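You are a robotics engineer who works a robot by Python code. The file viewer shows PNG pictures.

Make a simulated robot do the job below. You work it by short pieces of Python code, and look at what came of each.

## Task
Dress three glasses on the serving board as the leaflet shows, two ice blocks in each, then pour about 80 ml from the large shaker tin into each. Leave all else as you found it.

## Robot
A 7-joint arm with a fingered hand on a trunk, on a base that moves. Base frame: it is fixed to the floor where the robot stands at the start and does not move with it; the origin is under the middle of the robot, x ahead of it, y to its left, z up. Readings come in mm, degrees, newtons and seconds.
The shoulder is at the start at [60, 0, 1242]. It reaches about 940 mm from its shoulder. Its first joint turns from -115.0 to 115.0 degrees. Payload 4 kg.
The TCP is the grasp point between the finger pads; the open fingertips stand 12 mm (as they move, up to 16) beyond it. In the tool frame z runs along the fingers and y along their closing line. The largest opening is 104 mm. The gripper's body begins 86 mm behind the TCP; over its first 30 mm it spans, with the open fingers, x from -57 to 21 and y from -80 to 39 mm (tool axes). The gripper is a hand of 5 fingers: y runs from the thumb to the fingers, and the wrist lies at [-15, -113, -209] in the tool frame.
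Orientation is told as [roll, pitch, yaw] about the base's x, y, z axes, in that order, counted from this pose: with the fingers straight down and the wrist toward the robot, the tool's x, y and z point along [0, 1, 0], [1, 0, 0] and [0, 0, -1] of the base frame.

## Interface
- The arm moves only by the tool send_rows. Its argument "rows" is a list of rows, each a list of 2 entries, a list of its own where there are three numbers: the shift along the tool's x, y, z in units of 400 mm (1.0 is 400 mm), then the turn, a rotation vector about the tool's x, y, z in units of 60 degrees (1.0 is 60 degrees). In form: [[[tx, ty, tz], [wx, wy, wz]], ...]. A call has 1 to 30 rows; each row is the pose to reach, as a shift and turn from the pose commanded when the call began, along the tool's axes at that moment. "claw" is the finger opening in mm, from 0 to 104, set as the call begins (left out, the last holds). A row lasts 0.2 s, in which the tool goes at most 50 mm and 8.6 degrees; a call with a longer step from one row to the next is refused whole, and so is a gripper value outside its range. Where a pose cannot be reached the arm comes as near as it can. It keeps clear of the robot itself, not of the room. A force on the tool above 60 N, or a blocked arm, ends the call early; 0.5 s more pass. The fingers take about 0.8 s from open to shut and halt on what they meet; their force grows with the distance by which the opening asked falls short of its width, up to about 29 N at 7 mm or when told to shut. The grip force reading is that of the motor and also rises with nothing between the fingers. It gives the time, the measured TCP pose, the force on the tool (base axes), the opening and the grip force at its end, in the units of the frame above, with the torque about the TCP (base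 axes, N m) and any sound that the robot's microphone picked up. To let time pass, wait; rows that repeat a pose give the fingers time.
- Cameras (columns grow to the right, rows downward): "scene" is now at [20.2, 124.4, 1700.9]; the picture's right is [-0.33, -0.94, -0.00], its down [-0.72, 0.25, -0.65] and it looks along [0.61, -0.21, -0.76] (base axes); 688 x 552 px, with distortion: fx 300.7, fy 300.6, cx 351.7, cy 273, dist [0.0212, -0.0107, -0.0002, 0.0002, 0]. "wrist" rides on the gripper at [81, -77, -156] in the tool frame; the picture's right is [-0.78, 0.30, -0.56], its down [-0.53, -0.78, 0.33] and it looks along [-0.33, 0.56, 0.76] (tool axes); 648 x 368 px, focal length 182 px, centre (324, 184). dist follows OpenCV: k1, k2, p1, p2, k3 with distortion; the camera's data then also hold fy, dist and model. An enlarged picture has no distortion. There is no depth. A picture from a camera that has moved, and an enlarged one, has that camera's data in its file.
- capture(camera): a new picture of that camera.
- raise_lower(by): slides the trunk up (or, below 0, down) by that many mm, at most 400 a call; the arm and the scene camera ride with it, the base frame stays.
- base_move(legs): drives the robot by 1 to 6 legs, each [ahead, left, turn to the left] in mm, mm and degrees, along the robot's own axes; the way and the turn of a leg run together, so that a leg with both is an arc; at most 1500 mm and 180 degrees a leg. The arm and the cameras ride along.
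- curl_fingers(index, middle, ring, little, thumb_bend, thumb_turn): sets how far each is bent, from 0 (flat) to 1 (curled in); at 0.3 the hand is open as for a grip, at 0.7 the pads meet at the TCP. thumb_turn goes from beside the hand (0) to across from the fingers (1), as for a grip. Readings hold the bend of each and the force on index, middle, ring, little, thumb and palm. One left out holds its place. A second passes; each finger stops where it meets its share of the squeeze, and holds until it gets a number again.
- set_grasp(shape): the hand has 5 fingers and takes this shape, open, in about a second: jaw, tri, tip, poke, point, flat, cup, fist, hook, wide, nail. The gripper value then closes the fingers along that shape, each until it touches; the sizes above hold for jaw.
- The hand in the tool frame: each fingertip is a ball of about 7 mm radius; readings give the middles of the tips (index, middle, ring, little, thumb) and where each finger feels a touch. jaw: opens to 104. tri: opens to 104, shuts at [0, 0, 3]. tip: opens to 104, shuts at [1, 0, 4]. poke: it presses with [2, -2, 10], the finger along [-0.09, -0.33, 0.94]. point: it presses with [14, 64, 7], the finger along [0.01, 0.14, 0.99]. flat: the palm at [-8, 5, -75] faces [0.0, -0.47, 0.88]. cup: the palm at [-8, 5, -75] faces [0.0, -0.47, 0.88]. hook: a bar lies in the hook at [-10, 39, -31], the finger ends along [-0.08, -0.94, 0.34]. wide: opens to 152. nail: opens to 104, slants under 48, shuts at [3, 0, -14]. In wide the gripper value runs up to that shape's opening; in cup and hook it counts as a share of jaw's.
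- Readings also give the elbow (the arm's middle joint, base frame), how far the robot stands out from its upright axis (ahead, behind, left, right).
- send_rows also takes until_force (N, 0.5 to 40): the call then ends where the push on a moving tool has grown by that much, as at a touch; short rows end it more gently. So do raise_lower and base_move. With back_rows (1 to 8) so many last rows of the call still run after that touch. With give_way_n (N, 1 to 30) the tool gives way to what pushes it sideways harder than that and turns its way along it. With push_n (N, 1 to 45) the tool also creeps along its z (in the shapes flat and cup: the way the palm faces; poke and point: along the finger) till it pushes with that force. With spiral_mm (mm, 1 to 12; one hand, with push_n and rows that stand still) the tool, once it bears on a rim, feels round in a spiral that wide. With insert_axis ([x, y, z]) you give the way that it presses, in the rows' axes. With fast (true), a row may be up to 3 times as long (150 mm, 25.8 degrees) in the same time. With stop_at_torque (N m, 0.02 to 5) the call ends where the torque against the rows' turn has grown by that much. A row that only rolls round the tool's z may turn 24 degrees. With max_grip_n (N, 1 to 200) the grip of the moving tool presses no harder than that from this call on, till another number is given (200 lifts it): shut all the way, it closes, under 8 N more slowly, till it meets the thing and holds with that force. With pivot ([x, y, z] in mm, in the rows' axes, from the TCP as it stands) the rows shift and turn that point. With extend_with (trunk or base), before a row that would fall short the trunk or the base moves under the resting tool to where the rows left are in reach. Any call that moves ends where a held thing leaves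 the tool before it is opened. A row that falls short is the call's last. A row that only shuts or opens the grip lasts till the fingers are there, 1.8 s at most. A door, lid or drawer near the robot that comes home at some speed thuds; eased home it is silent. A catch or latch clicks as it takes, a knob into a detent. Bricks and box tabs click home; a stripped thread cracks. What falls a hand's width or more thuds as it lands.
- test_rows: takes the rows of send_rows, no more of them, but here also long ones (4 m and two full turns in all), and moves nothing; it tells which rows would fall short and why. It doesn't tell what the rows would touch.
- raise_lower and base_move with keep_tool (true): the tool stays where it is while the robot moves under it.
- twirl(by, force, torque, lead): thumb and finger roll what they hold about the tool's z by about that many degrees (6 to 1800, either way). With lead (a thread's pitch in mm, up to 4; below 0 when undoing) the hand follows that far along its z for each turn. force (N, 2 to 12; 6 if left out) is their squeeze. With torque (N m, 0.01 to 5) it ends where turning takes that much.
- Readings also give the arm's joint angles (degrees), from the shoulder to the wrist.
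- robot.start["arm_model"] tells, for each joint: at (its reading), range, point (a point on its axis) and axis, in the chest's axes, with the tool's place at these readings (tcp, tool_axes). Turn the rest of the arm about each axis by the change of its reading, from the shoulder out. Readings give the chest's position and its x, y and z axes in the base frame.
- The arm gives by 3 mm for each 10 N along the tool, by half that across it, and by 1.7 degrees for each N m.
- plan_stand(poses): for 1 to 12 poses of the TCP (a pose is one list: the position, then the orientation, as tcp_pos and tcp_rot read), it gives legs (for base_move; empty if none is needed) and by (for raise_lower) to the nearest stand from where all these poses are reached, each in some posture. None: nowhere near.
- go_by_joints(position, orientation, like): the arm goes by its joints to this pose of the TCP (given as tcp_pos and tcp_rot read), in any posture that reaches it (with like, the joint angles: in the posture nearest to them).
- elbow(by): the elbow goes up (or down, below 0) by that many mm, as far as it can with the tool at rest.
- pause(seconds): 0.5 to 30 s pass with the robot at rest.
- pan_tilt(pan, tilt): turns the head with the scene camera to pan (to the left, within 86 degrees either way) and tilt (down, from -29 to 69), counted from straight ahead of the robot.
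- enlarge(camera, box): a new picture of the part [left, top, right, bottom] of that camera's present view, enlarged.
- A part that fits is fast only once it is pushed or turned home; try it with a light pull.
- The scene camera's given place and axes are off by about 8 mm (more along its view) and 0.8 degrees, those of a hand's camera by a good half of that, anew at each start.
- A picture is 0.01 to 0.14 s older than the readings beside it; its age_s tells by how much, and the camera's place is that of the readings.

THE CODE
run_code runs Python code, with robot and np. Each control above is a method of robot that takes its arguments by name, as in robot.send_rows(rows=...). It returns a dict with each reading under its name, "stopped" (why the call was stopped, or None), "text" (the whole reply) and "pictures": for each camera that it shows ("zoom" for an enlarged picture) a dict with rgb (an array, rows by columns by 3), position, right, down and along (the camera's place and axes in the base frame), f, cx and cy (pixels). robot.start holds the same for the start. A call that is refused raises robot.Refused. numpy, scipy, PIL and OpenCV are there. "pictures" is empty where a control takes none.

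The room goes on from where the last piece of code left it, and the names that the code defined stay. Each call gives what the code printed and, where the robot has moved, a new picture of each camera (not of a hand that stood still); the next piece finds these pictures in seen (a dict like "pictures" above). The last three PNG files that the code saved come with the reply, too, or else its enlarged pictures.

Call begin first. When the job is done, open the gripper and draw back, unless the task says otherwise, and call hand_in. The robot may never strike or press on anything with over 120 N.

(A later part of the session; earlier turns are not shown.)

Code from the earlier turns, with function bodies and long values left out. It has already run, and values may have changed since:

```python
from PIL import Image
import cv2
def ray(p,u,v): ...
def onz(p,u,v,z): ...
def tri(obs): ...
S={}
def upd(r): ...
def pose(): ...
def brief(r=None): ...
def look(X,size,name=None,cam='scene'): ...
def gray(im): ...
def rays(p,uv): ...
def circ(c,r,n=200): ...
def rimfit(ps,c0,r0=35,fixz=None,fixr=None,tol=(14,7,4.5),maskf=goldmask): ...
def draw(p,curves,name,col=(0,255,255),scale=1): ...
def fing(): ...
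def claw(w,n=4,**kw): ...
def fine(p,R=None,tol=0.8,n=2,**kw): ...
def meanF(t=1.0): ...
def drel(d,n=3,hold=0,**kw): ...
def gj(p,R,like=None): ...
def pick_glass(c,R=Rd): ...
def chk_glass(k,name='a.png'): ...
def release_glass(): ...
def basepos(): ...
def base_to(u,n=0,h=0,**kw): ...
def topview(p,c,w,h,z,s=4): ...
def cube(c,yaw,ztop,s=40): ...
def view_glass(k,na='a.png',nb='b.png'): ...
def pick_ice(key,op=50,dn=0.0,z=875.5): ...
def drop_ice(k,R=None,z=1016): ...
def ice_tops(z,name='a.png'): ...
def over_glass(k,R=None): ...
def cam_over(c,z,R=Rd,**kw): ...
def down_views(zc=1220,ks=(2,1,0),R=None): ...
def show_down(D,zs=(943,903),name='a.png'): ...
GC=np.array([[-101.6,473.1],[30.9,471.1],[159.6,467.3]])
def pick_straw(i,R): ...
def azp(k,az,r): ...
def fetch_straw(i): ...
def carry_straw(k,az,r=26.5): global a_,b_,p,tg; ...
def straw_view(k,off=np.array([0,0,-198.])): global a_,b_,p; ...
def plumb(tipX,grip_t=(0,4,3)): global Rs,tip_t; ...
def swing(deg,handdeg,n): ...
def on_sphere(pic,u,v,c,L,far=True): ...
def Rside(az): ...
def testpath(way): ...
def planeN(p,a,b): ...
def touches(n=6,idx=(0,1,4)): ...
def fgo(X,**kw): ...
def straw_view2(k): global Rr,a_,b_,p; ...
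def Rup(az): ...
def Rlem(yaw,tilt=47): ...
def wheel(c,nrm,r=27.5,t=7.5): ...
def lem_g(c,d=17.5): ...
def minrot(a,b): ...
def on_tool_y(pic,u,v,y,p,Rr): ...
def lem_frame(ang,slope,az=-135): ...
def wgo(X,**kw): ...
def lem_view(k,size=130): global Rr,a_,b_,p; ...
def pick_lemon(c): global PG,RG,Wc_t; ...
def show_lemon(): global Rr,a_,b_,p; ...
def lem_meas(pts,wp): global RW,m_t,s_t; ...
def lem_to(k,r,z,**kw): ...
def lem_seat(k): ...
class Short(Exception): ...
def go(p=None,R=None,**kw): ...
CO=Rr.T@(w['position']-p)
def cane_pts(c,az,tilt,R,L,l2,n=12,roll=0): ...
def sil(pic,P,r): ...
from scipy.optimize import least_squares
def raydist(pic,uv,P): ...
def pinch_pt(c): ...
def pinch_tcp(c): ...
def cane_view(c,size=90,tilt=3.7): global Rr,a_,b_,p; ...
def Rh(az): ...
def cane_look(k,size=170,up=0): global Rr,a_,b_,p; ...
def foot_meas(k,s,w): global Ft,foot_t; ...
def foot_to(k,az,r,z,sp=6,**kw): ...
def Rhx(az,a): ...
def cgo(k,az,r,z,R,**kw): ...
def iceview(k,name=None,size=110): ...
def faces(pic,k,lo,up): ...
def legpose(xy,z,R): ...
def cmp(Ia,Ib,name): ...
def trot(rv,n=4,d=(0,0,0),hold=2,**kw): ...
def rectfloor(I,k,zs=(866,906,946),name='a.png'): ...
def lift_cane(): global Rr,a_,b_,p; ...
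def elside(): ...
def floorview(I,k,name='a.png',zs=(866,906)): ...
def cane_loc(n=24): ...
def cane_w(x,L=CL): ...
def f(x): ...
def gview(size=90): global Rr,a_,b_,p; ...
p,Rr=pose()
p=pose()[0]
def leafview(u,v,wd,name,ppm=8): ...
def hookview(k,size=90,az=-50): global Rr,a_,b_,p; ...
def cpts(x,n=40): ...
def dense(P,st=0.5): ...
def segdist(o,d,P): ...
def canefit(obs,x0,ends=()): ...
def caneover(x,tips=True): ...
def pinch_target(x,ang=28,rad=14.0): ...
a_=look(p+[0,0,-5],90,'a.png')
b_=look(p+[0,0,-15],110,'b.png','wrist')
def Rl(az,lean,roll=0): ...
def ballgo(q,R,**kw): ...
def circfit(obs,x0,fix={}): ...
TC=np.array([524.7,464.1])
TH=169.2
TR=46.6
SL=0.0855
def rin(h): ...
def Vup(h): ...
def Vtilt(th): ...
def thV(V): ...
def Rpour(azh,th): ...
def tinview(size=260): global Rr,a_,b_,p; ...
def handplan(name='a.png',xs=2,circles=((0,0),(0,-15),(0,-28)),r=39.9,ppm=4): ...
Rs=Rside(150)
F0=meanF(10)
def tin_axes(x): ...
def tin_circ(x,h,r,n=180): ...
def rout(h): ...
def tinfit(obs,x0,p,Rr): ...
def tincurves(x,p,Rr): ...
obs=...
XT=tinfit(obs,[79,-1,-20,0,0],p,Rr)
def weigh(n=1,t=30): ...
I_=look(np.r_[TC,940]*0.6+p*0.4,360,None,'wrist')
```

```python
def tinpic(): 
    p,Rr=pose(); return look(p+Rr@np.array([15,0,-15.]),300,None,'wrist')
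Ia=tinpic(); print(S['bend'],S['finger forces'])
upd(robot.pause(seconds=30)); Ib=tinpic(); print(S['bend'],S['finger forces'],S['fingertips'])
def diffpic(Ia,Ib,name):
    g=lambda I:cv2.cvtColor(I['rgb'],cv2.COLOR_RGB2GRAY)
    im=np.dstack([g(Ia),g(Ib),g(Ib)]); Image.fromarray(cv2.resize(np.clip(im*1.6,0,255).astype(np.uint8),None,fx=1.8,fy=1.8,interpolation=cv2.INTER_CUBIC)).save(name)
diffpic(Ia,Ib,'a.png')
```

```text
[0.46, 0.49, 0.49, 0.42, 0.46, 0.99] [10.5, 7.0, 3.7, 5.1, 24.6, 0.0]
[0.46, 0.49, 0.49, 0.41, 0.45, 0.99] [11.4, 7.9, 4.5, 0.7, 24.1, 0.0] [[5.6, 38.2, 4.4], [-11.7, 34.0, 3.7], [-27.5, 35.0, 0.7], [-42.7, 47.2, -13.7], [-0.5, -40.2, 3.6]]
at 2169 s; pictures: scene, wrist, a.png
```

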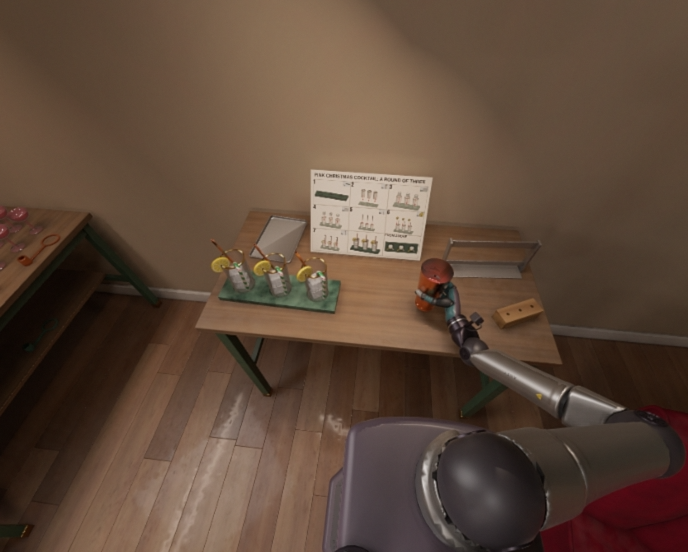

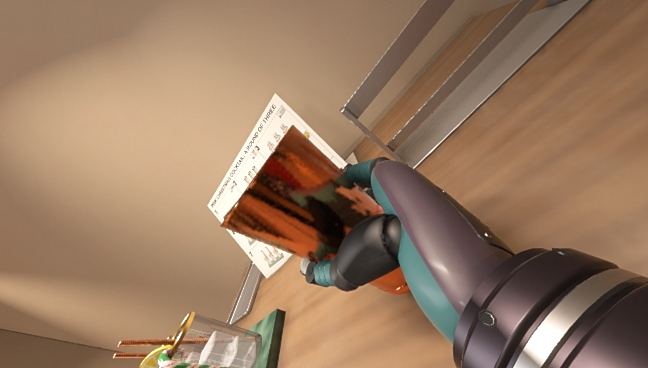

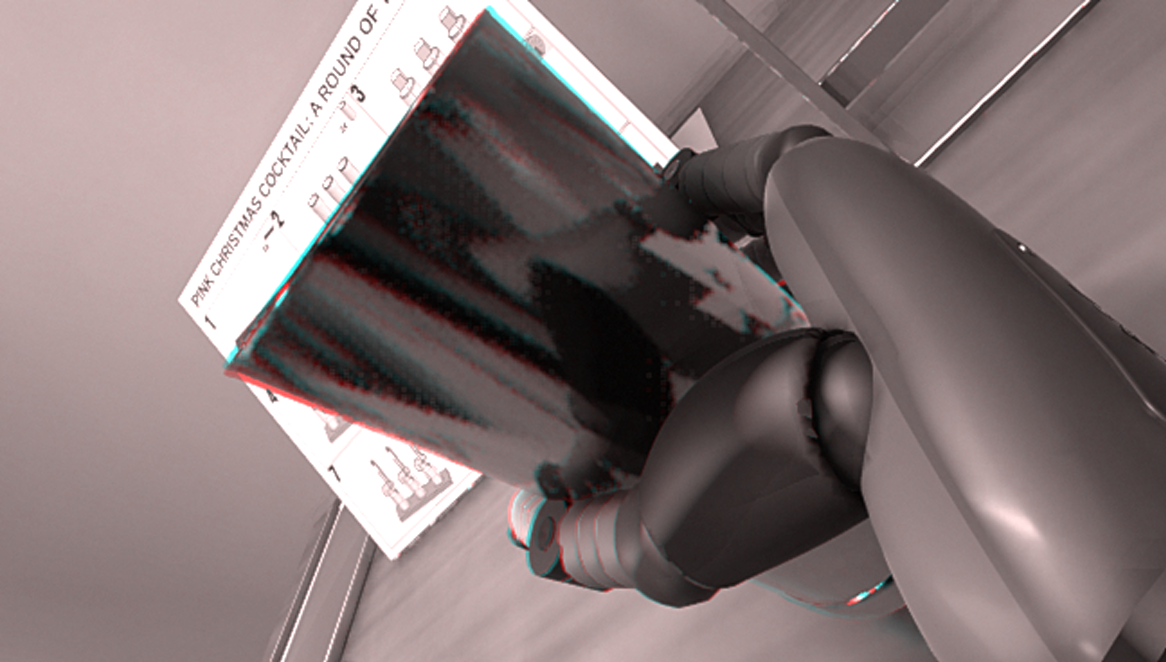

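```python
for i in range(16):
    upd(robot.pause(seconds=1.5)); print(round(S['t'],1),S['bend'],S['finger forces'],S['finger_force'],S['gripper_width'])
Ic=tinpic(); diffpic(Ib,Ic,'a.png')
```

```text
2170.3 [0.45, 0.49, 0.49, 0.4, 0.45, 0.99] [12.5, 8.0, 4.5, 1.7, 25.2, 0.0] 19.8 62.4
2171.8 [0.45, 0.49, 0.49, 0.4, 0.45, 1.0] [12.8, 8.1, 4.3, 1.2, 25.6, 0.0] 20.0 61.9
2173.3 [0.45, 0.49, 0.49, 0.4, 0.45, 0.99] [13.0, 8.1, 4.3, 0.3, 25.0, 0.0] 19.6 61.9
2174.8 [0.45, 0.49, 0.49, 0.42, 0.45, 0.99] [13.0, 8.1, 4.2, 0.5, 24.8, 0.0] 20.3 61.9
2176.3 [0.45, 0.49, 0.49, 0.42, 0.45, 0.99] [12.9, 8.1, 4.2, 0.5, 24.7, 0.0] 20.1 61.9
2177.8 [0.46, 0.49, 0.49, 0.41, 0.45, 0.99] [12.9, 7.9, 4.2, 1.3, 25.3, 0.0] 19.9 61.9
2179.3 [0.46, 0.49, 0.49, 0.41, 0.45, 0.99] [12.8, 8.0, 4.0, 1.0, 24.7, 0.1] 20.0 61.9
2180.8 [0.46, 0.49, 0.49, 0.41, 0.45, 0.99] [12.8, 7.9, 3.9, 0.9, 24.7, 0.0] 19.8 61.9
2182.3 [0.46, 0.49, 0.49, 0.41, 0.45, 0.99] [12.6, 8.2, 3.8, 1.4, 25.0, 0.1] 19.8 62.1
2183.8 [0.46, 0.49, 0.49, 0.41, 0.45, 0.99] [12.7, 8.3, 3.8, 1.1, 24.9, 0.0] 19.9 62.2
2185.3 [0.46, 0.49, 0.49, 0.41, 0.45, 0.99] [12.8, 7.9, 3.9, 0.9, 24.7, 0.0] 20.0 62.2
2186.8 [0.46, 0.49, 0.49, 0.4, 0.45, 0.99] [12.6, 8.3, 4.1, 0.4, 24.9, 0.0] 19.4 62.2
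2188.3 [0.46, 0.49, 0.49, 0.43, 0.45, 0.99] [11.8, 7.2, 3.7, 4.3, 25.6, 0.1] 20.0 62.0
2189.8 [0.46, 0.49, 0.49, 0.42, 0.45, 1.0] [12.3, 8.1, 4.7, 0.8, 25.2, 0.0] 20.0 61.8
2191.3 [0.45, 0.49, 0.49, 0.46, 0.45, 1.0] [13.0, 8.2, 3.2, 0.7, 24.8, 0.0] 19.9 62.1
2192.8 [0.45, 0.49, 0.49, 0.46, 0.45, 1.0] [13.0, 8.0, 3.2, 0.7, 24.9, 0.0] 19.9 62.1
at 2193 s; pictures: scene, wrist, a.png
```

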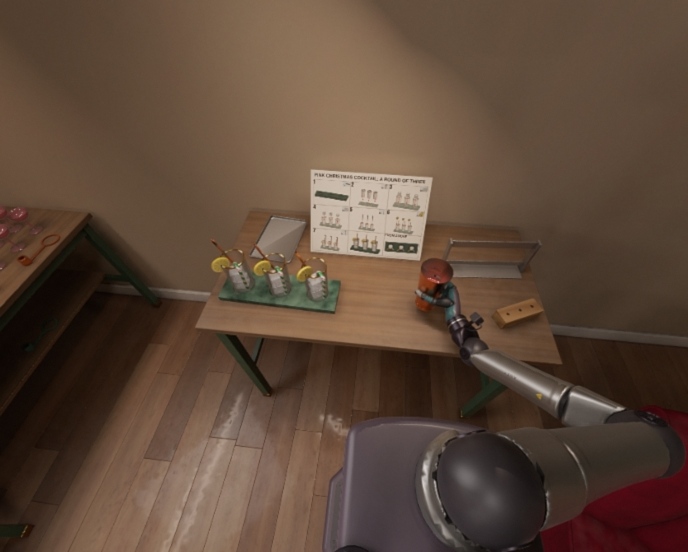

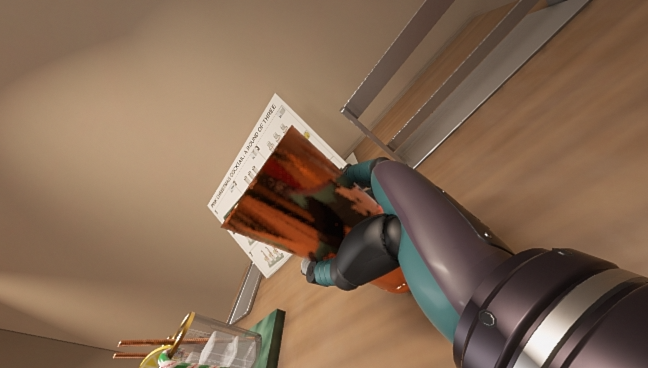

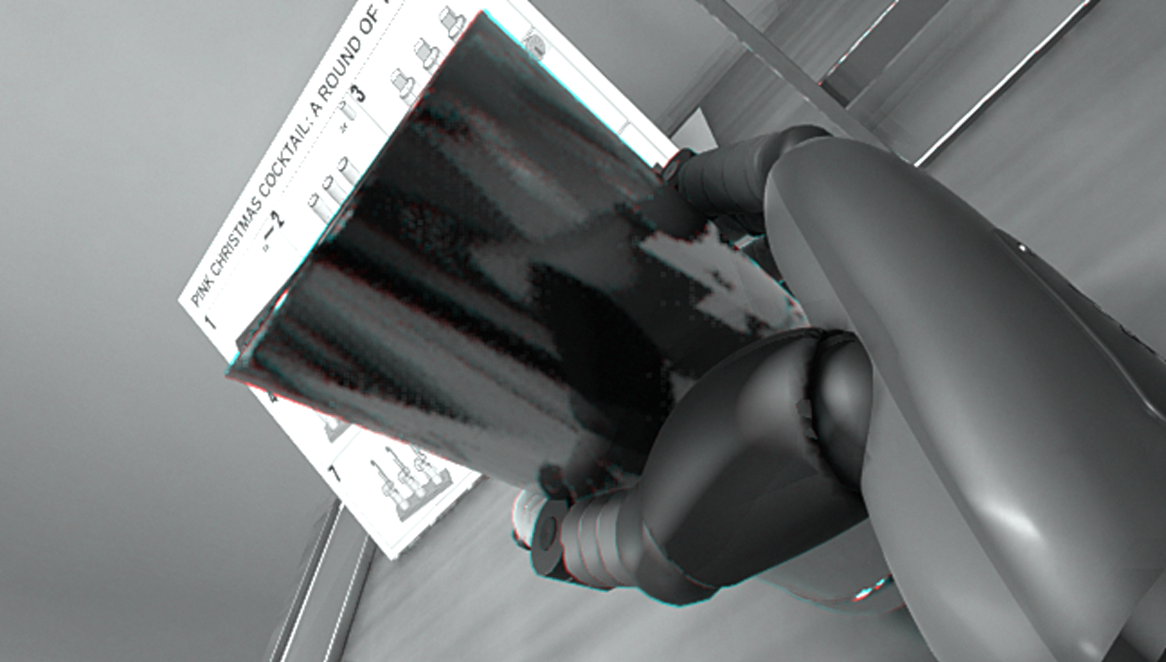

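```python
drel([0,0,-26],n=5,hold=1); drel([0,0,-5.5],n=4,hold=1,until_force=4.0); print(meanF(2))
upd(robot.curl_fingers(little=0.2)); brief(); print(S['text'])
for i in range(5):
    upd(robot.pause(seconds=1.5)); print(round(S['t'],1),S['bend'],S['finger forces'],S['finger_force'],S['gripper_width'])
```

```text
t 2194.8 p [504.2 473.6 934.1] eul [-108.4   89.7 -138.1] F [ 0.1  0.8 -5. ] w 61.8 gf 20.2 J [  72.  113.   49.   90.   84.   40. -108.] stop None
t 2196.6 p [505.8 475.4 930.1] eul [ -90.    89.8 -119.7] F [-0.2 -0.5 -3.7] w 61.8 gf 20.5 J [  70.  112.   47.   89.   86.   42. -108.] stop stopped in row 5: the force on the tool changed by as much as was asked; the commanded pose now lies on the row's line, as far along as the tool got
[-0.1  0.  -3. ]
t 2199.6 p [505.4 475.1 930. ] eul [ -90.    89.8 -119.7] F [-0.4 -0.6 -2.3] w 64.3 gf 19.6 J [  70.  112.   47.   89.   86.   42. -108.] stop None
t: 2199.6
tcp_pos: [693.3, 21.6, 930.0]
tcp_rot: [90.0, 0.2, 18.9]
ft_force: [-0.7, -0.2, -2.3]
mean force: [-0.62, -0.28, -2.81]
wrist_torque: [0.05, 0.01, -0.01]
gripper_width: 64.3
finger_force: 19.6
shape: fingers
bend: [0.45, 0.49, 0.49, 0.26, 0.46, 0.99]
finger forces: [8.1, 7.3, 3.6, 0.0, 19.6, 0.1]
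fingertips: [[6.5, 39.3, 3.9], [-11.2, 34.8, 3.7], [-28.3, 35.2, -0.3], [-44.4, 60.6, -21.9], [0.4, -40.0, 2.8]]
touch: [[8.0, 39.8, -19.0], [-10.0, 30.6, 1.6], [-27.0, 31.4, -1.6], -, [0.9, -40.4, -21.2]]
joint angles: [70.1, 112.1, 47.3, 89.1, 85.8, 41.8, -108.4]
elbow: [640.7, -484.0, 1138.5]
trunk travel left (down, up): [-851.0, 139.0]
robot x, y, heading: [300.9, -414.1, 49.7]
stands out: [639.0, 276.0, 276.0, 375.0]
chest position: [300.0, -416.4, 1270.4]
chest axes: [[0.6473, 0.7622, -0.0013], [-0.7622, 0.6473, 0.0005], [0.0012, 0.0006, 1.0]]
head pan, tilt: [4.9, 52.0]
2201.1 [0.46, 0.49, 0.49, 0.23, 0.45, 0.99] [8.2, 7.3, 3.7, 0.1, 19.8, 0.0] 19.1 64.2
2202.6 [0.46, 0.49, 0.49, 0.23, 0.45, 0.99] [8.3, 7.2, 3.6, 0.1, 19.8, 0.1] 19.6 64.2
2204.1 [0.46, 0.49, 0.49, 0.23, 0.45, 0.99] [8.2, 7.2, 3.6, 0.1, 19.8, 0.0] 19.3 64.2
2205.6 [0.46, 0.49, 0.49, 0.23, 0.45, 0.99] [8.2, 7.2, 3.7, 0.0, 19.8, 0.0] 19.4 64.2
2207.1 [0.46, 0.49, 0.49, 0.23, 0.45, 0.99] [8.3, 7.2, 3.6, 0.1, 19.7, 0.0] 19.5 64.2
at 2207 s; pictures: scene, wrist
```

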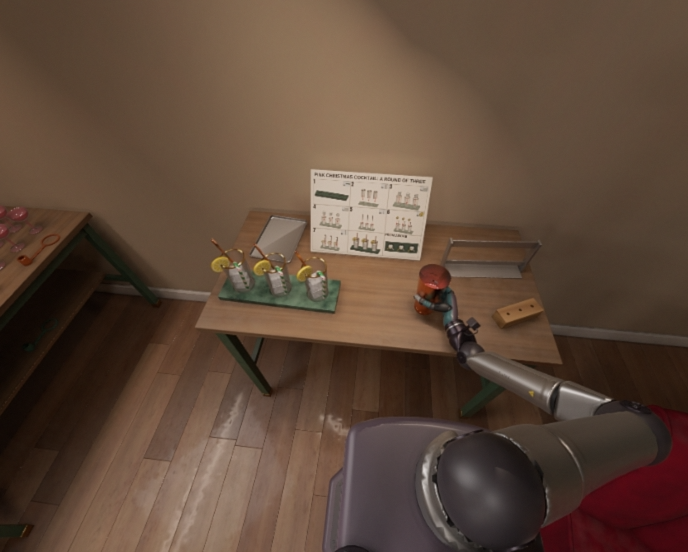

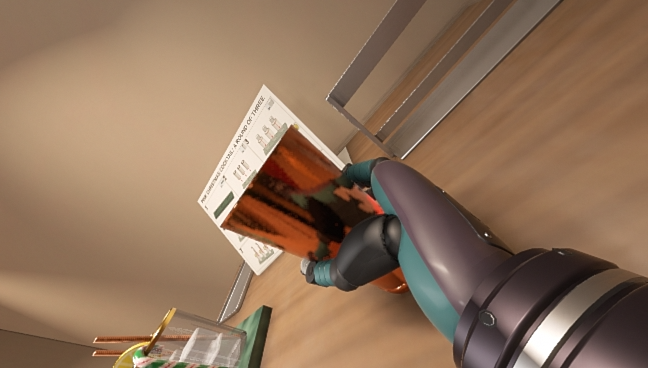

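```python
drel([0,0,8],n=3); drel([0,0,24],n=5,hold=2)
print(S['shape'],S['bend'],S['finger forces'])
upd(robot.pause(seconds=2)); Ia=tinpic()
w_=weigh(1); print(S['shape'],S['bend'],S['finger forces'])
Ib=tinpic(); diffpic(Ia,Ib,'c.png')
tinview(300)
```

```text
t 2208.5 p [507.1 474.2 939.8] eul [-108.4   89.7 -138.1] F [-0.2 -0.3 -4.6] w 64.2 gf 20.0 J [  71.  111.   48.   90.   86.   41. -109.] stop None
t 2209.9 p [506.6 473.1 962.3] eul [ -90.    89.7 -119.6] F [-0.1  0.2 -5.6] w 64.2 gf 20.0 J [  72.  109.   49.   94.   89.   39. -111.] stop None
fingers [0.45, 0.49, 0.49, 0.23, 0.45, 0.99] [8.5, 7.5, 3.9, 0.0, 19.6, 0.0]
weigh [-5.1] -5.1
fingers [0.45, 0.49, 0.49, 0.23, 0.45, 0.99] [8.4, 7.5, 3.8, 0.1, 19.5, 0.1]
at 2242 s; pictures: scene, wrist, c.png, a.png, b.png
```

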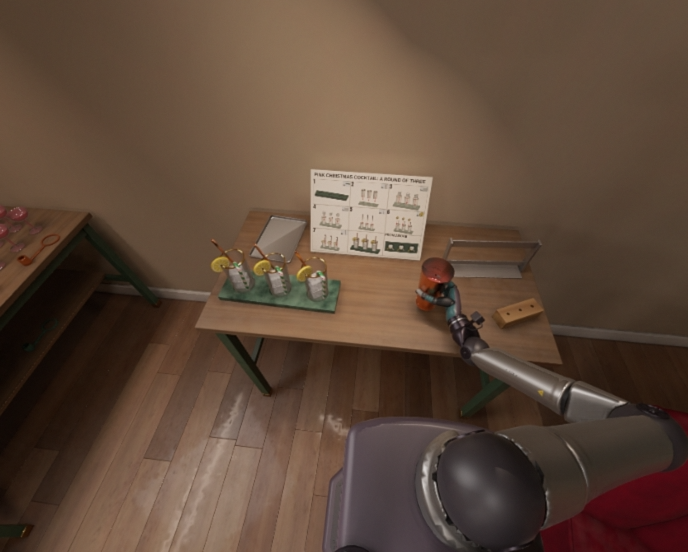

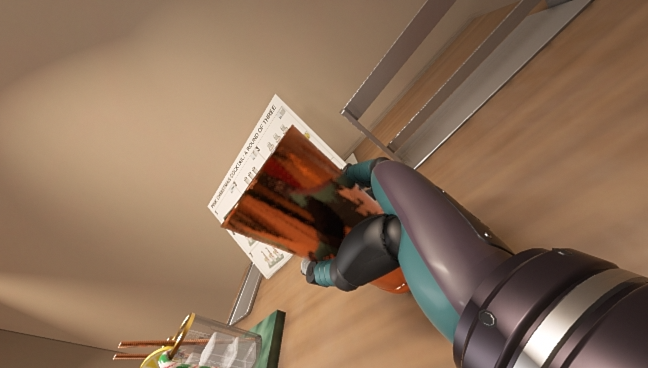

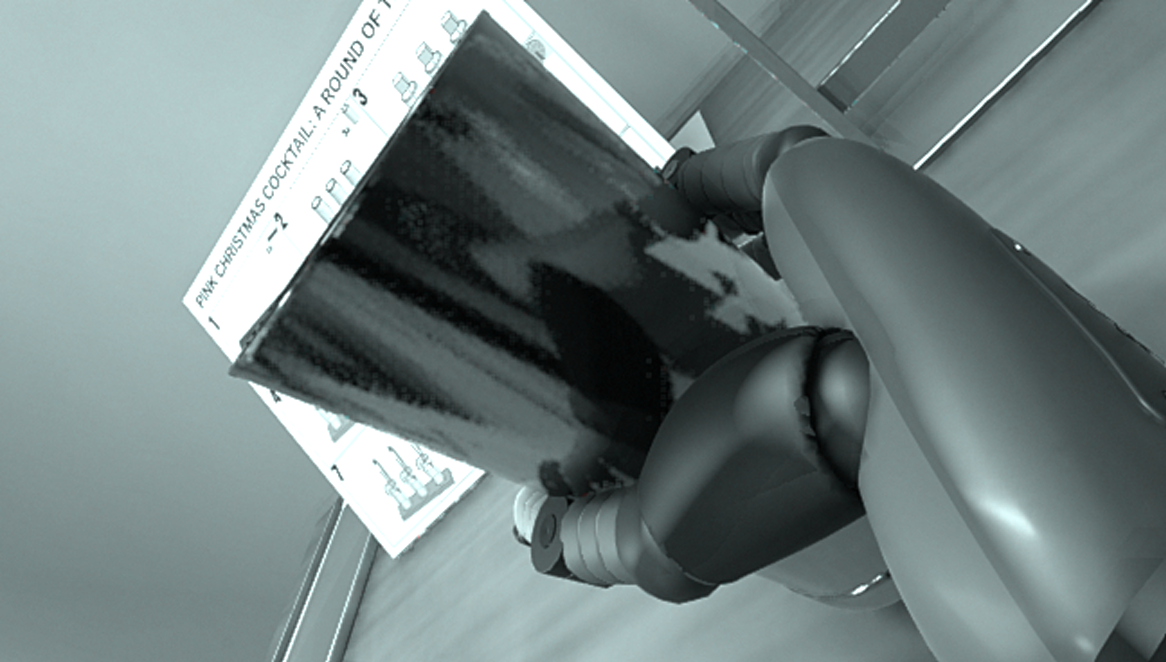

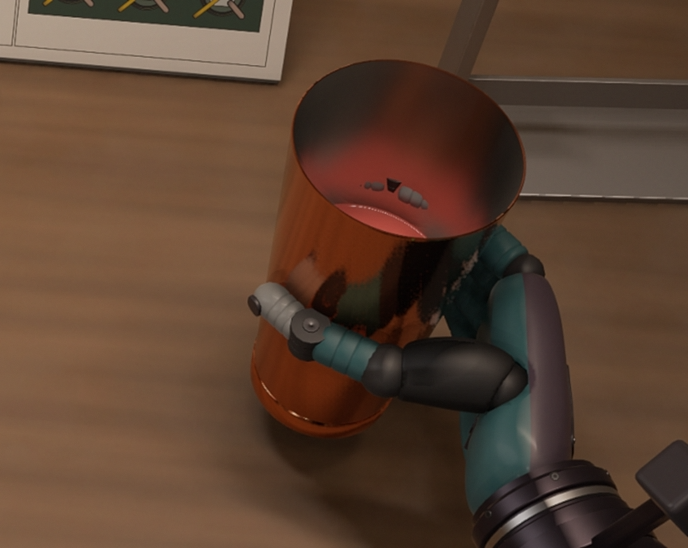

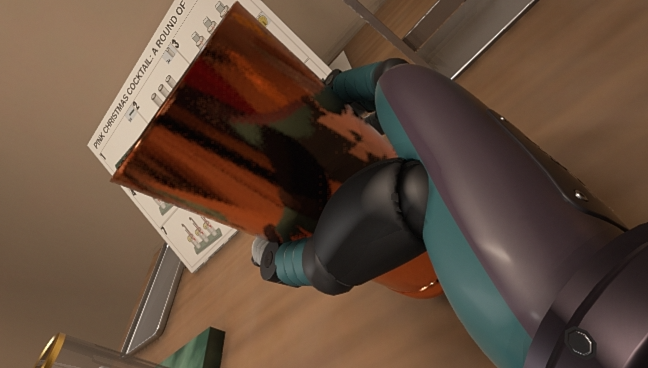

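```python
W0=5.08
obs=[(a_,'rim',[(387,60),(330,75),(293,128),(304,173),(355,220),(425,238),(485,227),(525,165),(510,115),(455,73)]),
     (a_,'bot',[(251,380),(266,410),(300,432),(335,437),(370,425)]),(a_,'side',[(281,205),(268,275)]),
     (b_,'rim',[(132,147),(168,89),(208,33),(110,182),(238,2)]),(b_,'side',[(275,33),(320,74),(150,199),(200,220),(240,238)]),(b_,'bot',[(420,299),(440,294)])]
XT=tinfit(obs,XT,p,Rr)
draw(a_,tincurves(XT,p,Rr),'a.png',scale=1.4)
SA=look([30,470,990],420,'b.png'); WA=look([30,470,990],420,'c.png','wrist')
```

```text
tin [80.96, 0.49, -19.73, 1.17, -0.24] rms 0.8
at 2242 s; pictures: a.png, b.png, c.png
```

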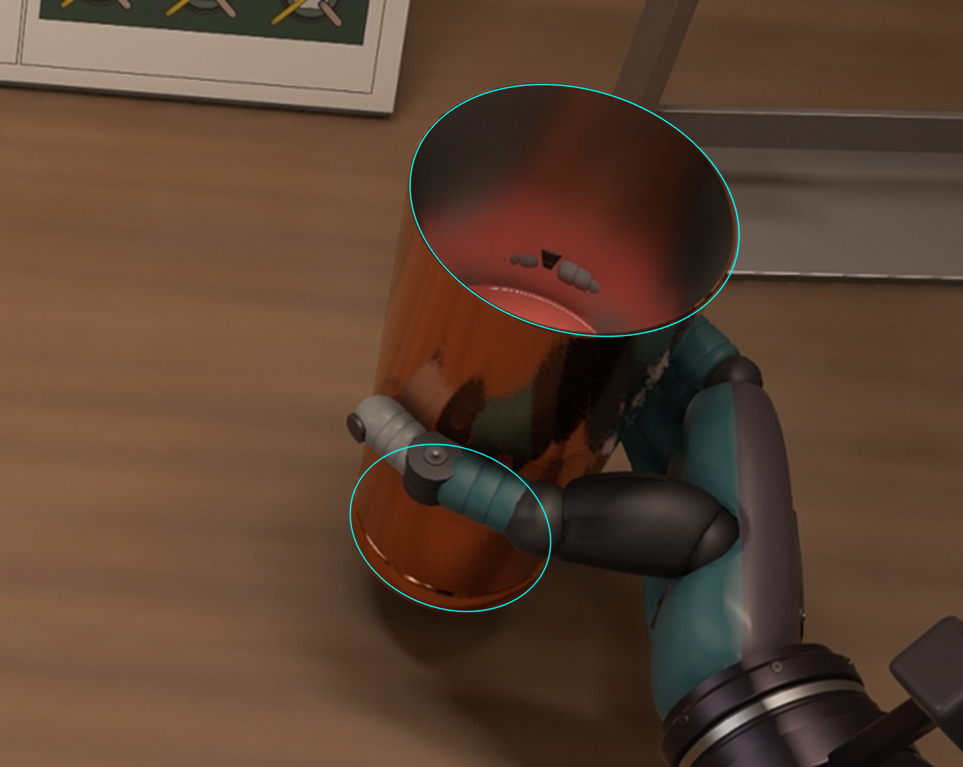

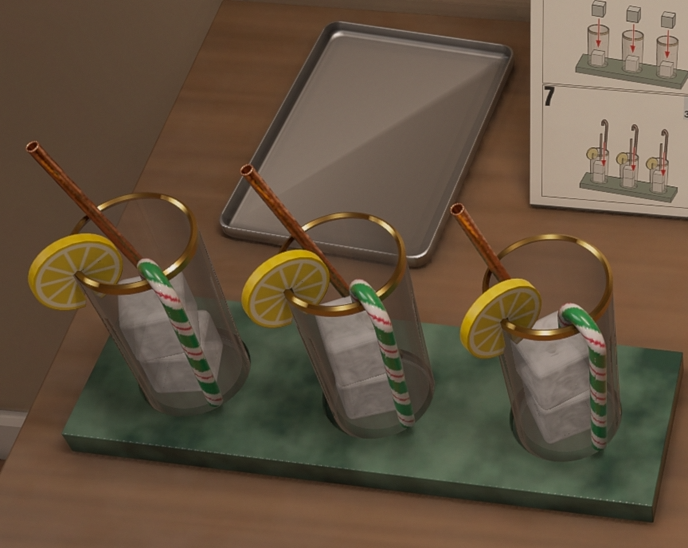

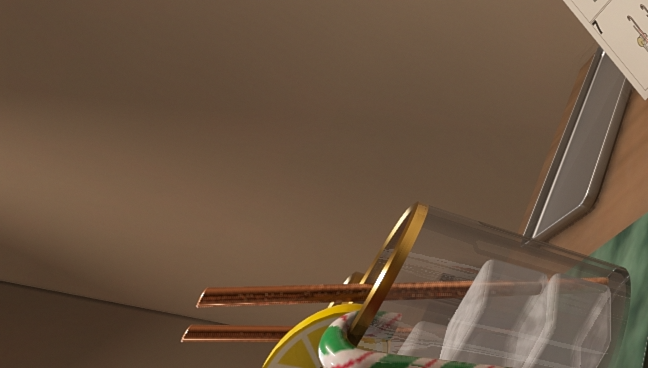

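```python
ST=[onz(SA,32,147,1063),None,None]
ST[1],r1=tri([(SA,247,170),(WA,186,333)]); ST[2],r2=tri([(SA,457,209),(WA,202,297)]); print(ST,r1,r2)
print(onz(SA,247,170,1063),onz(SA,457,209,1065))
def obst(k):
    "points with radii"
    c=GC[k]; P=[]
    P+=[np.r_[q,2.3] for q in circ([*c,998.8],37,90)]
    for z in (980,950,920,890): P+=[np.r_[q,1] for q in circ([*c,z],37.5,40)]
    h=np.array([-.7071,-.7071,0]); L=np.r_[azp(k,-135,37),1000.5]
    for t in np.linspace(0,2*np.pi,60): P.append(np.r_[L+22.5*(np.cos(t)*h+np.sin(t)*np.array([0,0,1])),4.8])
    for q in dense(cane_pts([*azp(k,-47,35.5),991],133,4,15,120,13,20),4): P.append(np.r_[q,5])
    f=np.r_[c+[15,22],866]
    for t in np.linspace(0.6,1,20): P.append(np.r_[f+(ST[k]-f)*t,4])
    return np.array(P)
OB=np.vstack([obst(i) for i in range(3)])
def lip_t():
    a,e1,e2=tin_axes(XT); return XT[:3]+TR*e1
def Rtin():
    a,e1,e2=tin_axes(XT); return np.c_[a,e1,e2]
def pourpose(lip,azh,th):
    R=Rpour(azh,th)@Rtin().T; return np.array(lip,float)-R@lip_t(),R
def boxd(Q,lo,hi): 
    d=np.maximum(np.maximum(np.array(lo)-Q,Q-np.array(hi)),0); return np.linalg.norm(d,axis=1)
def clearance(p,R):
    Q=(OB[:,:3]-p)@R; rad=OB[:,3]
    T=(Q-XT[:3])@Rtin(); h=T[:,0]+TH; rr=np.hypot(T[:,1],T[:,2])
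    dt=np.hypot(np.maximum(np.maximum(h-TH,-h),0),np.maximum(rr-rout(np.clip(h,0,TH)),0))-rad
    dh=np.minimum.reduce([boxd(Q,[-40,-52,-75],[19,60,14]),boxd(Q,[-58,-80,-129],[24,45,-55]),boxd(Q,[-58,30,-75],[-32,72,-10])])-rad
    a=np.array([-15,-60,-115.]); b=np.array([-15,-113,-209.]); t=np.clip((Q-a)@(b-a)/((b-a)@(b-a)),0,1)
    dw=np.linalg.norm(Q-a-t[:,None]*(b-a),axis=1)-50-rad
    dc=np.linalg.norm(Q-CO,axis=1)-32-rad
    return np.array([dt.min(),dh.min(),dw.min(),dc.min()]).round(0),OB[dt.argmin(),:3].round(0)
for k,ths in ((2,(58,64,70)),(1,(62,68,75)),(0,(66,73,80))):
    for azh in (180,190,200):
        d=np.array([np.cos(np.radians(azh-90)),np.sin(np.radians(azh-90))]); s=np.array([d[1],-d[0]])
        for dz in (30,38):
            lip=np.r_[GC[k]-4*d+6*s,1001+dz]
            print(k,azh,dz,[clearance(*pourpose(lip,azh,t))[0].tolist() for t in ths],clearance(*pourpose(lip,azh,ths[1]))[1][:2]-GC[k].round(0))
```

```text
[array([-146.4,  486.3, 1063. ]), array([ -12.2,  478.9, 1067.4]), array([ 115.3,  463.4, 1066.9])] [0.1 0.1] [0.1 0.1]
[ -14.6  482.6 1063. ] [ 114.6  464.9 1065. ]
2 180 30 [[3.0, 6.0, 90.0, 135.0], [5.0, 10.0, 94.0, 138.0], [6.0, 15.0, 98.0, 141.0]] [-22. -22.]
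2 180 38 [[9.0, 6.0, 94.0, 142.0], [9.0, 11.0, 99.0, 144.0], [7.0, 16.0, 103.0, 147.0]] [-41.  -4.]
2 190 30 [[6.0, 1.0, 89.0, 139.0], [8.0, 5.0, 94.0, 142.0], [9.0, 9.0, 98.0, 144.0]] [-20. -21.]
2 190 38 [[12.0, 1.0, 93.0, 145.0], [14.0, 6.0, 98.0, 148.0], [13.0, 12.0, 103.0, 150.0]] [-22. -22.]
2 200 30 [[4.0, -3.0, 91.0, 143.0], [8.0, 1.0, 95.0, 145.0], [11.0, 5.0, 99.0, 146.0]] [ 28. -29.]
2 200 38 [[11.0, -3.0, 95.0, 148.0], [15.0, 2.0, 100.0, 151.0], [18.0, 8.0, 105.0, 153.0]] [ 28. -29.]
1 180 30 [[4.0, 4.0, 61.0, 66.0], [6.0, 7.0, 65.0, 64.0], [8.0, 11.0, 69.0, 63.0]] [-23. -23.]
1 180 38 [[10.0, 5.0, 66.0, 71.0], [13.0, 10.0, 70.0, 70.0], [15.0, 14.0, 73.0, 70.0]] [-24. -24.]
1 190 30 [[7.0, -5.0, 50.0, 61.0], [9.0, -5.0, 54.0, 61.0], [10.0, -3.0, 57.0, 62.0]] [-21. -21.]
1 190 38 [[14.0, -5.0, 54.0, 67.0], [15.0, -3.0, 59.0, 67.0], [17.0, 2.0, 61.0, 69.0]] [-23. -23.]
1 200 30 [[7.0, -5.0, 40.0, 60.0], [11.0, -5.0, 45.0, 62.0], [12.0, -5.0, 46.0, 65.0]] [ 26. -28.]
1 200 38 [[14.0, -5.0, 45.0, 66.0], [18.0, -5.0, 50.0, 68.0], [19.0, -4.0, 50.0, 71.0]] [-21. -21.]
0 180 30 [[5.0, 8.0, 65.0, 69.0], [7.0, 11.0, 69.0, 66.0], [9.0, 15.0, 73.0, 63.0]] [-23. -22.]
0 180 38 [[12.0, 10.0, 70.0, 74.0], [14.0, 15.0, 74.0, 72.0], [17.0, 19.0, 79.0, 70.0]] [-23. -22.]
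0 190 30 [[8.0, -5.0, 53.0, 62.0], [10.0, -3.0, 58.0, 61.0], [11.0, 2.0, 63.0, 60.0]] [-21. -20.]
0 190 38 [[15.0, -4.0, 58.0, 68.0], [17.0, 2.0, 64.0, 67.0], [18.0, 7.0, 69.0, 67.0]] [-21. -20.]
0 200 30 [[9.0, -5.0, 38.0, 58.0], [12.0, -5.0, 41.0, 59.0], [13.0, -5.0, 46.0, 61.0]] [-20. -19.]
0 200 38 [[17.0, -5.0, 42.0, 64.0], [19.0, -5.0, 47.0, 66.0], [20.0, 2.0, 52.0, 68.0]] [-21. -20.]
at 2242 s; pictures: none, as the robot has not moved
```

```python
CAPS=[([6,39,4],[7,47,-8],8.5),([7,47,-8],[8,51,-33],10),([8,51,-33],[11,38,-78],12),([-11,35,4],[-11,51,-33],12),([-28,35,0],[-28,50,-35],12),([-44,61,-22],[-44,35,-80],12),([-11,51,-33],[-8,38,-78],12),([0,-40,3],[0,-48,-25],11),([0,-48,-25],[0,-25,-90],18),([11,35,-80],[8,-30,-115],17),([-40,30,-85],[-40,-30,-120],20)]
def segd(Q,a,b):
    a=np.array(a,float); b=np.array(b,float); t=np.clip((Q-a)@(b-a)/((b-a)@(b-a)),0,1); return np.linalg.norm(Q-a-t[:,None]*(b-a),axis=1)
def clearance(p,R):
    Q=(OB[:,:3]-p)@R; rad=OB[:,3]
    T=(Q-XT[:3])@Rtin(); h=T[:,0]+TH; rr=np.hypot(T[:,1],T[:,2])
    dt=np.hypot(np.maximum(np.maximum(h-TH,-h),0),np.maximum(rr-rout(np.clip(h,0,TH)),0))-rad
    dh=np.minimum.reduce([segd(Q,a,b)-r for a,b,r in CAPS])-rad
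    dw=segd(Q,[-15,-60,-115],[-15,-113,-209])-50-rad
    dc=np.linalg.norm(Q-CO,axis=1)-32-rad
    return np.array([dt.min(),dh.min(),dw.min(),dc.min()]).round(0),OB[dt.argmin(),:3].round(0)
def lippt(k,azh,dd,ss,dz):
    d=np.array([np.cos(np.radians(azh-90)),np.sin(np.radians(azh-90))]); s=np.array([d[1],-d[0]])
    return np.r_[GC[k]+dd*d+ss*s,1001+dz]
for k,ths in ((2,(56,64,70)),(1,(60,68,75)),(0,(64,73,80))):
    for azh in (180,186,192):
        for dd,ss,dz in ((-5,6,36),(-2,8,34),(-2,8,38)):
            print(k,azh,(dd,ss,dz),[clearance(*pourpose(lippt(k,azh,dd,ss,dz),azh,t))[0][:2].tolist() for t in ths])
```

```text
2 180 (-5, 6, 36) [[7.0, 9.0], [10.0, 16.0], [8.0, 21.0]]
2 180 (-2, 8, 34) [[5.0, 6.0], [8.0, 12.0], [7.0, 17.0]]
2 180 (-2, 8, 38) [[8.0, 6.0], [9.0, 13.0], [7.0, 18.0]]
2 186 (-5, 6, 36) [[9.0, 5.0], [12.0, 12.0], [12.0, 17.0]]
2 186 (-2, 8, 34) [[8.0, 2.0], [10.0, 8.0], [10.0, 13.0]]
2 186 (-2, 8, 38) [[11.0, 2.0], [12.0, 9.0], [11.0, 15.0]]
2 192 (-5, 6, 36) [[10.0, 2.0], [13.0, 9.0], [15.0, 14.0]]
2 192 (-2, 8, 34) [[7.0, -1.0], [12.0, 5.0], [13.0, 10.0]]
2 192 (-2, 8, 38) [[10.0, -1.0], [15.0, 6.0], [14.0, 12.0]]
1 180 (-5, 6, 36) [[8.0, 11.0], [11.0, 16.0], [13.0, 20.0]]
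1 180 (-2, 8, 34) [[7.0, 7.0], [10.0, 12.0], [12.0, 16.0]]
1 180 (-2, 8, 38) [[10.0, 8.0], [13.0, 13.0], [14.0, 18.0]]
1 186 (-5, 6, 36) [[11.0, 1.0], [13.0, 6.0], [15.0, 11.0]]
1 186 (-2, 8, 34) [[9.0, -3.0], [11.0, 2.0], [13.0, 7.0]]
1 186 (-2, 8, 38) [[12.0, -2.0], [15.0, 4.0], [17.0, 9.0]]
1 192 (-5, 6, 36) [[12.0, -9.0], [14.0, -3.0], [16.0, 3.0]]
1 192 (-2, 8, 34) [[10.0, -12.0], [13.0, -7.0], [15.0, -1.0]]
1 192 (-2, 8, 38) [[13.0, -11.0], [16.0, -5.0], [18.0, 1.0]]
0 180 (-5, 6, 36) [[10.0, 16.0], [13.0, 22.0], [15.0, 26.0]]
0 180 (-2, 8, 34) [[8.0, 12.0], [11.0, 17.0], [14.0, 22.0]]
0 180 (-2, 8, 38) [[12.0, 13.0], [15.0, 19.0], [17.0, 24.0]]
0 186 (-5, 6, 36) [[12.0, 6.0], [14.0, 12.0], [16.0, 17.0]]
0 186 (-2, 8, 34) [[10.0, 2.0], [13.0, 8.0], [15.0, 13.0]]
0 186 (-2, 8, 38) [[13.0, 4.0], [16.0, 10.0], [18.0, 15.0]]
0 192 (-5, 6, 36) [[13.0, -3.0], [16.0, 3.0], [17.0, 9.0]]
0 192 (-2, 8, 34) [[12.0, -7.0], [14.0, -1.0], [16.0, 5.0]]
0 192 (-2, 8, 38) [[15.0, -5.0], [18.0, 2.0], [19.0, 8.0]]
at 2242 s; pictures: none, as the robot has not moved
```

```python
k=2; AZ=[180,180,183]
def PP(k,th,dd=-7,ss=6,dz=37): return pourpose(lippt(k,AZ[k],dd,ss,dz),AZ[k],th)
def waitpose(k): 
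    R=Rpour(AZ[k],0)@Rtin().T; return np.r_[GC[k][0]-14,300,1030.],R
for k_ in range(3):
    way=[waitpose(k_),PP(k_,40,-45,6,62),PP(k_,55,-15,6,45),PP(k_,62),PP(k_,82)]
    print([clearance(*w)[0].tolist() for w in way],[w[0].round(0).tolist() for w in way])
    testpath([([480,400,1030],Rside(165))]+way)
go([500,450,1020],Rside(152),step=10,astep=2)
go([420,350,1030],Rside(172),step=12,astep=2)
elside()
```

```text
[[98.0, 61.0, 135.0, 196.0], [42.0, 36.0, 98.0, 124.0], [18.0, 20.0, 75.0, 90.0], [11.0, 16.0, 69.0, 77.0], [16.0, 29.0, 81.0, 69.0]] [[-114.0, 300.0, 1030.0], [-114.0, 342.0, 1030.0], [-114.0, 366.0, 1037.0], [-114.0, 374.0, 1040.0], [-114.0, 380.0, 1072.0]]
14 would fall short: row 9, 10, 11, 12, 13, 14 (row 9: the arm would meet the robot's body; short by 4.0 mm and 4.0 degrees; another posture of the arm reaches the last pose; with extend_with the robot looks for a place from which the rows are in reach)
fingertips at the last pose, as now bent (base frame): [[171.0, 373.0, 1032.0], [159.0, 360.0, 1033.0], [151.0, 345.0, 1031.0], [162.0, 320.0, 999.0], [159.0, 359.0, 1109.0]]
[[97.0, 60.0, 132.0, 193.0], [42.0, 35.0, 97.0, 120.0], [18.0, 18.0, 74.0, 83.0], [11.0, 14.0, 68.0, 72.0], [15.0, 27.0, 73.0, 69.0]] [[17.0, 300.0, 1030.0], [17.0, 340.0, 1030.0], [17.0, 364.0, 1037.0], [17.0, 372.0, 1040.0], [17.0, 378.0, 1072.0]]
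12 every row is in reach
fingertips at the last pose, as now bent (base frame): [[268.0, 285.0, 1032.0], [257.0, 272.0, 1034.0], [248.0, 257.0, 1031.0], [259.0, 232.0, 1000.0], [256.0, 270.0, 1109.0]]
[[92.0, 55.0, 144.0, 216.0], [44.0, 34.0, 121.0, 166.0], [19.0, 18.0, 103.0, 149.0], [12.0, 14.0, 98.0, 144.0], [7.0, 31.0, 113.0, 152.0]] [[145.0, 300.0, 1030.0], [153.0, 336.0, 1030.0], [152.0, 360.0, 1037.0], [151.0, 368.0, 1040.0], [151.0, 374.0, 1072.0]]
11 every row is in reach
fingertips at the last pose, as now bent (base frame): [[365.0, 194.0, 1033.0], [354.0, 180.0, 1034.0], [347.0, 165.0, 1031.0], [358.0, 140.0, 1000.0], [354.0, 179.0, 1110.0]]
t 2244.3 p [ 499.5  451.3 1019.8] eul [135.   89.7 107.1] F [ 0.1  0.1 -5.2] w 64.2 gf 19.5 J [  77.  103.   51.  105.   93.   36. -115.] stop None
code151:4: UserWarning: Gimbal lock detected. Setting third angle to zero since it is not possible to uniquely determine all angles.
  r=_go(p,R,**kw)
t 2247.4 p [ 418.8  350.  1030.3] eul [ 7.9 90.   0. ] F [-0.2 -0.3 -5.3] w 64.2 gf 19.5 J [  74.   96.   43.  114.   75.   40. -101.] stop None
elbow [ 830.6   50.8 1235.2] right of plane 265
at 2247 s; pictures: scene, wrist
```

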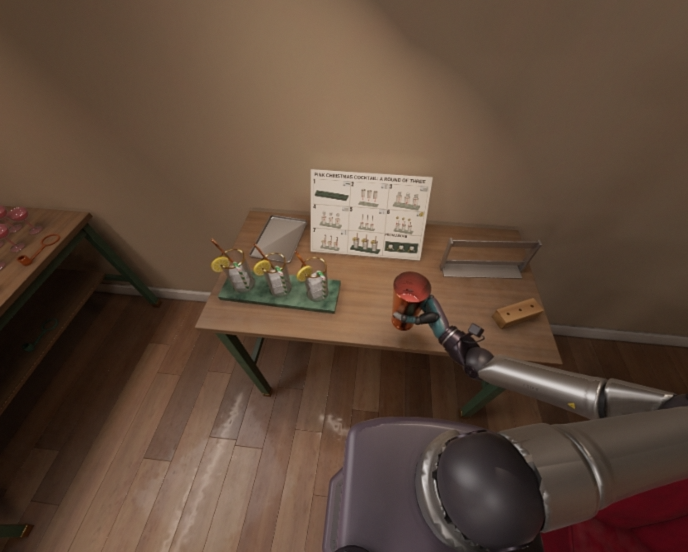

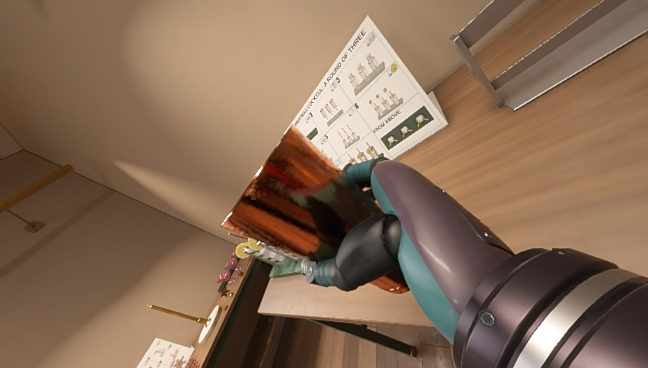

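```python
import warnings; warnings.filterwarnings('ignore')
go(*waitpose(2),step=16,astep=2); elside()
go(*PP(2,40,-45,6,62),step=6,astep=2,hold=2); elside()
print(S['finger forces'],S['bend'])
def pourview(k,size=300,z=985):
    global a_,b_,p,Rr
    p,Rr=pose(); X=np.r_[GC[k]+[0,-25],z]
    a_=look(X,size*1.2,None); b_=look(X,size*1.3,None,'wrist')
    cs=tincurves(XT,p,Rr)+[np.array([p+Rr@lip_t()]),circ([*GC[k],1000],37.3)]
    draw(a_,cs,'a.png',scale=1.4); draw(b_,cs,'b.png',scale=1.5)
pourview(2)
```

```text
t 2252.5 p [ 145.5  300.1 1029.4] eul [71.6 89.1 74.1] F [-0.9  0.9 -4.9] w 64.2 gf 19.9 J [  35.  111.   53.  113.  117.   44. -147.] stop None
elbow [ 684.7  216.  1146.2] right of plane 294
t 2257.3 p [ 152.7  337.  1028.8] eul [-89.3  51.3 -85.9] F [ 0.1 -0.1 -4.6] w 64.3 gf 20.0 J [  30.   89.   55.  115.  151.   26. -122.] stop None
elbow [ 667.7  253.4 1273.4] right of plane 277
[9.5, 8.2, 4.1, 0.0, 18.7, 0.1] [0.45, 0.49, 0.49, 0.23, 0.45, 1.0]
at 2257 s; pictures: scene, wrist, a.png, b.png
```

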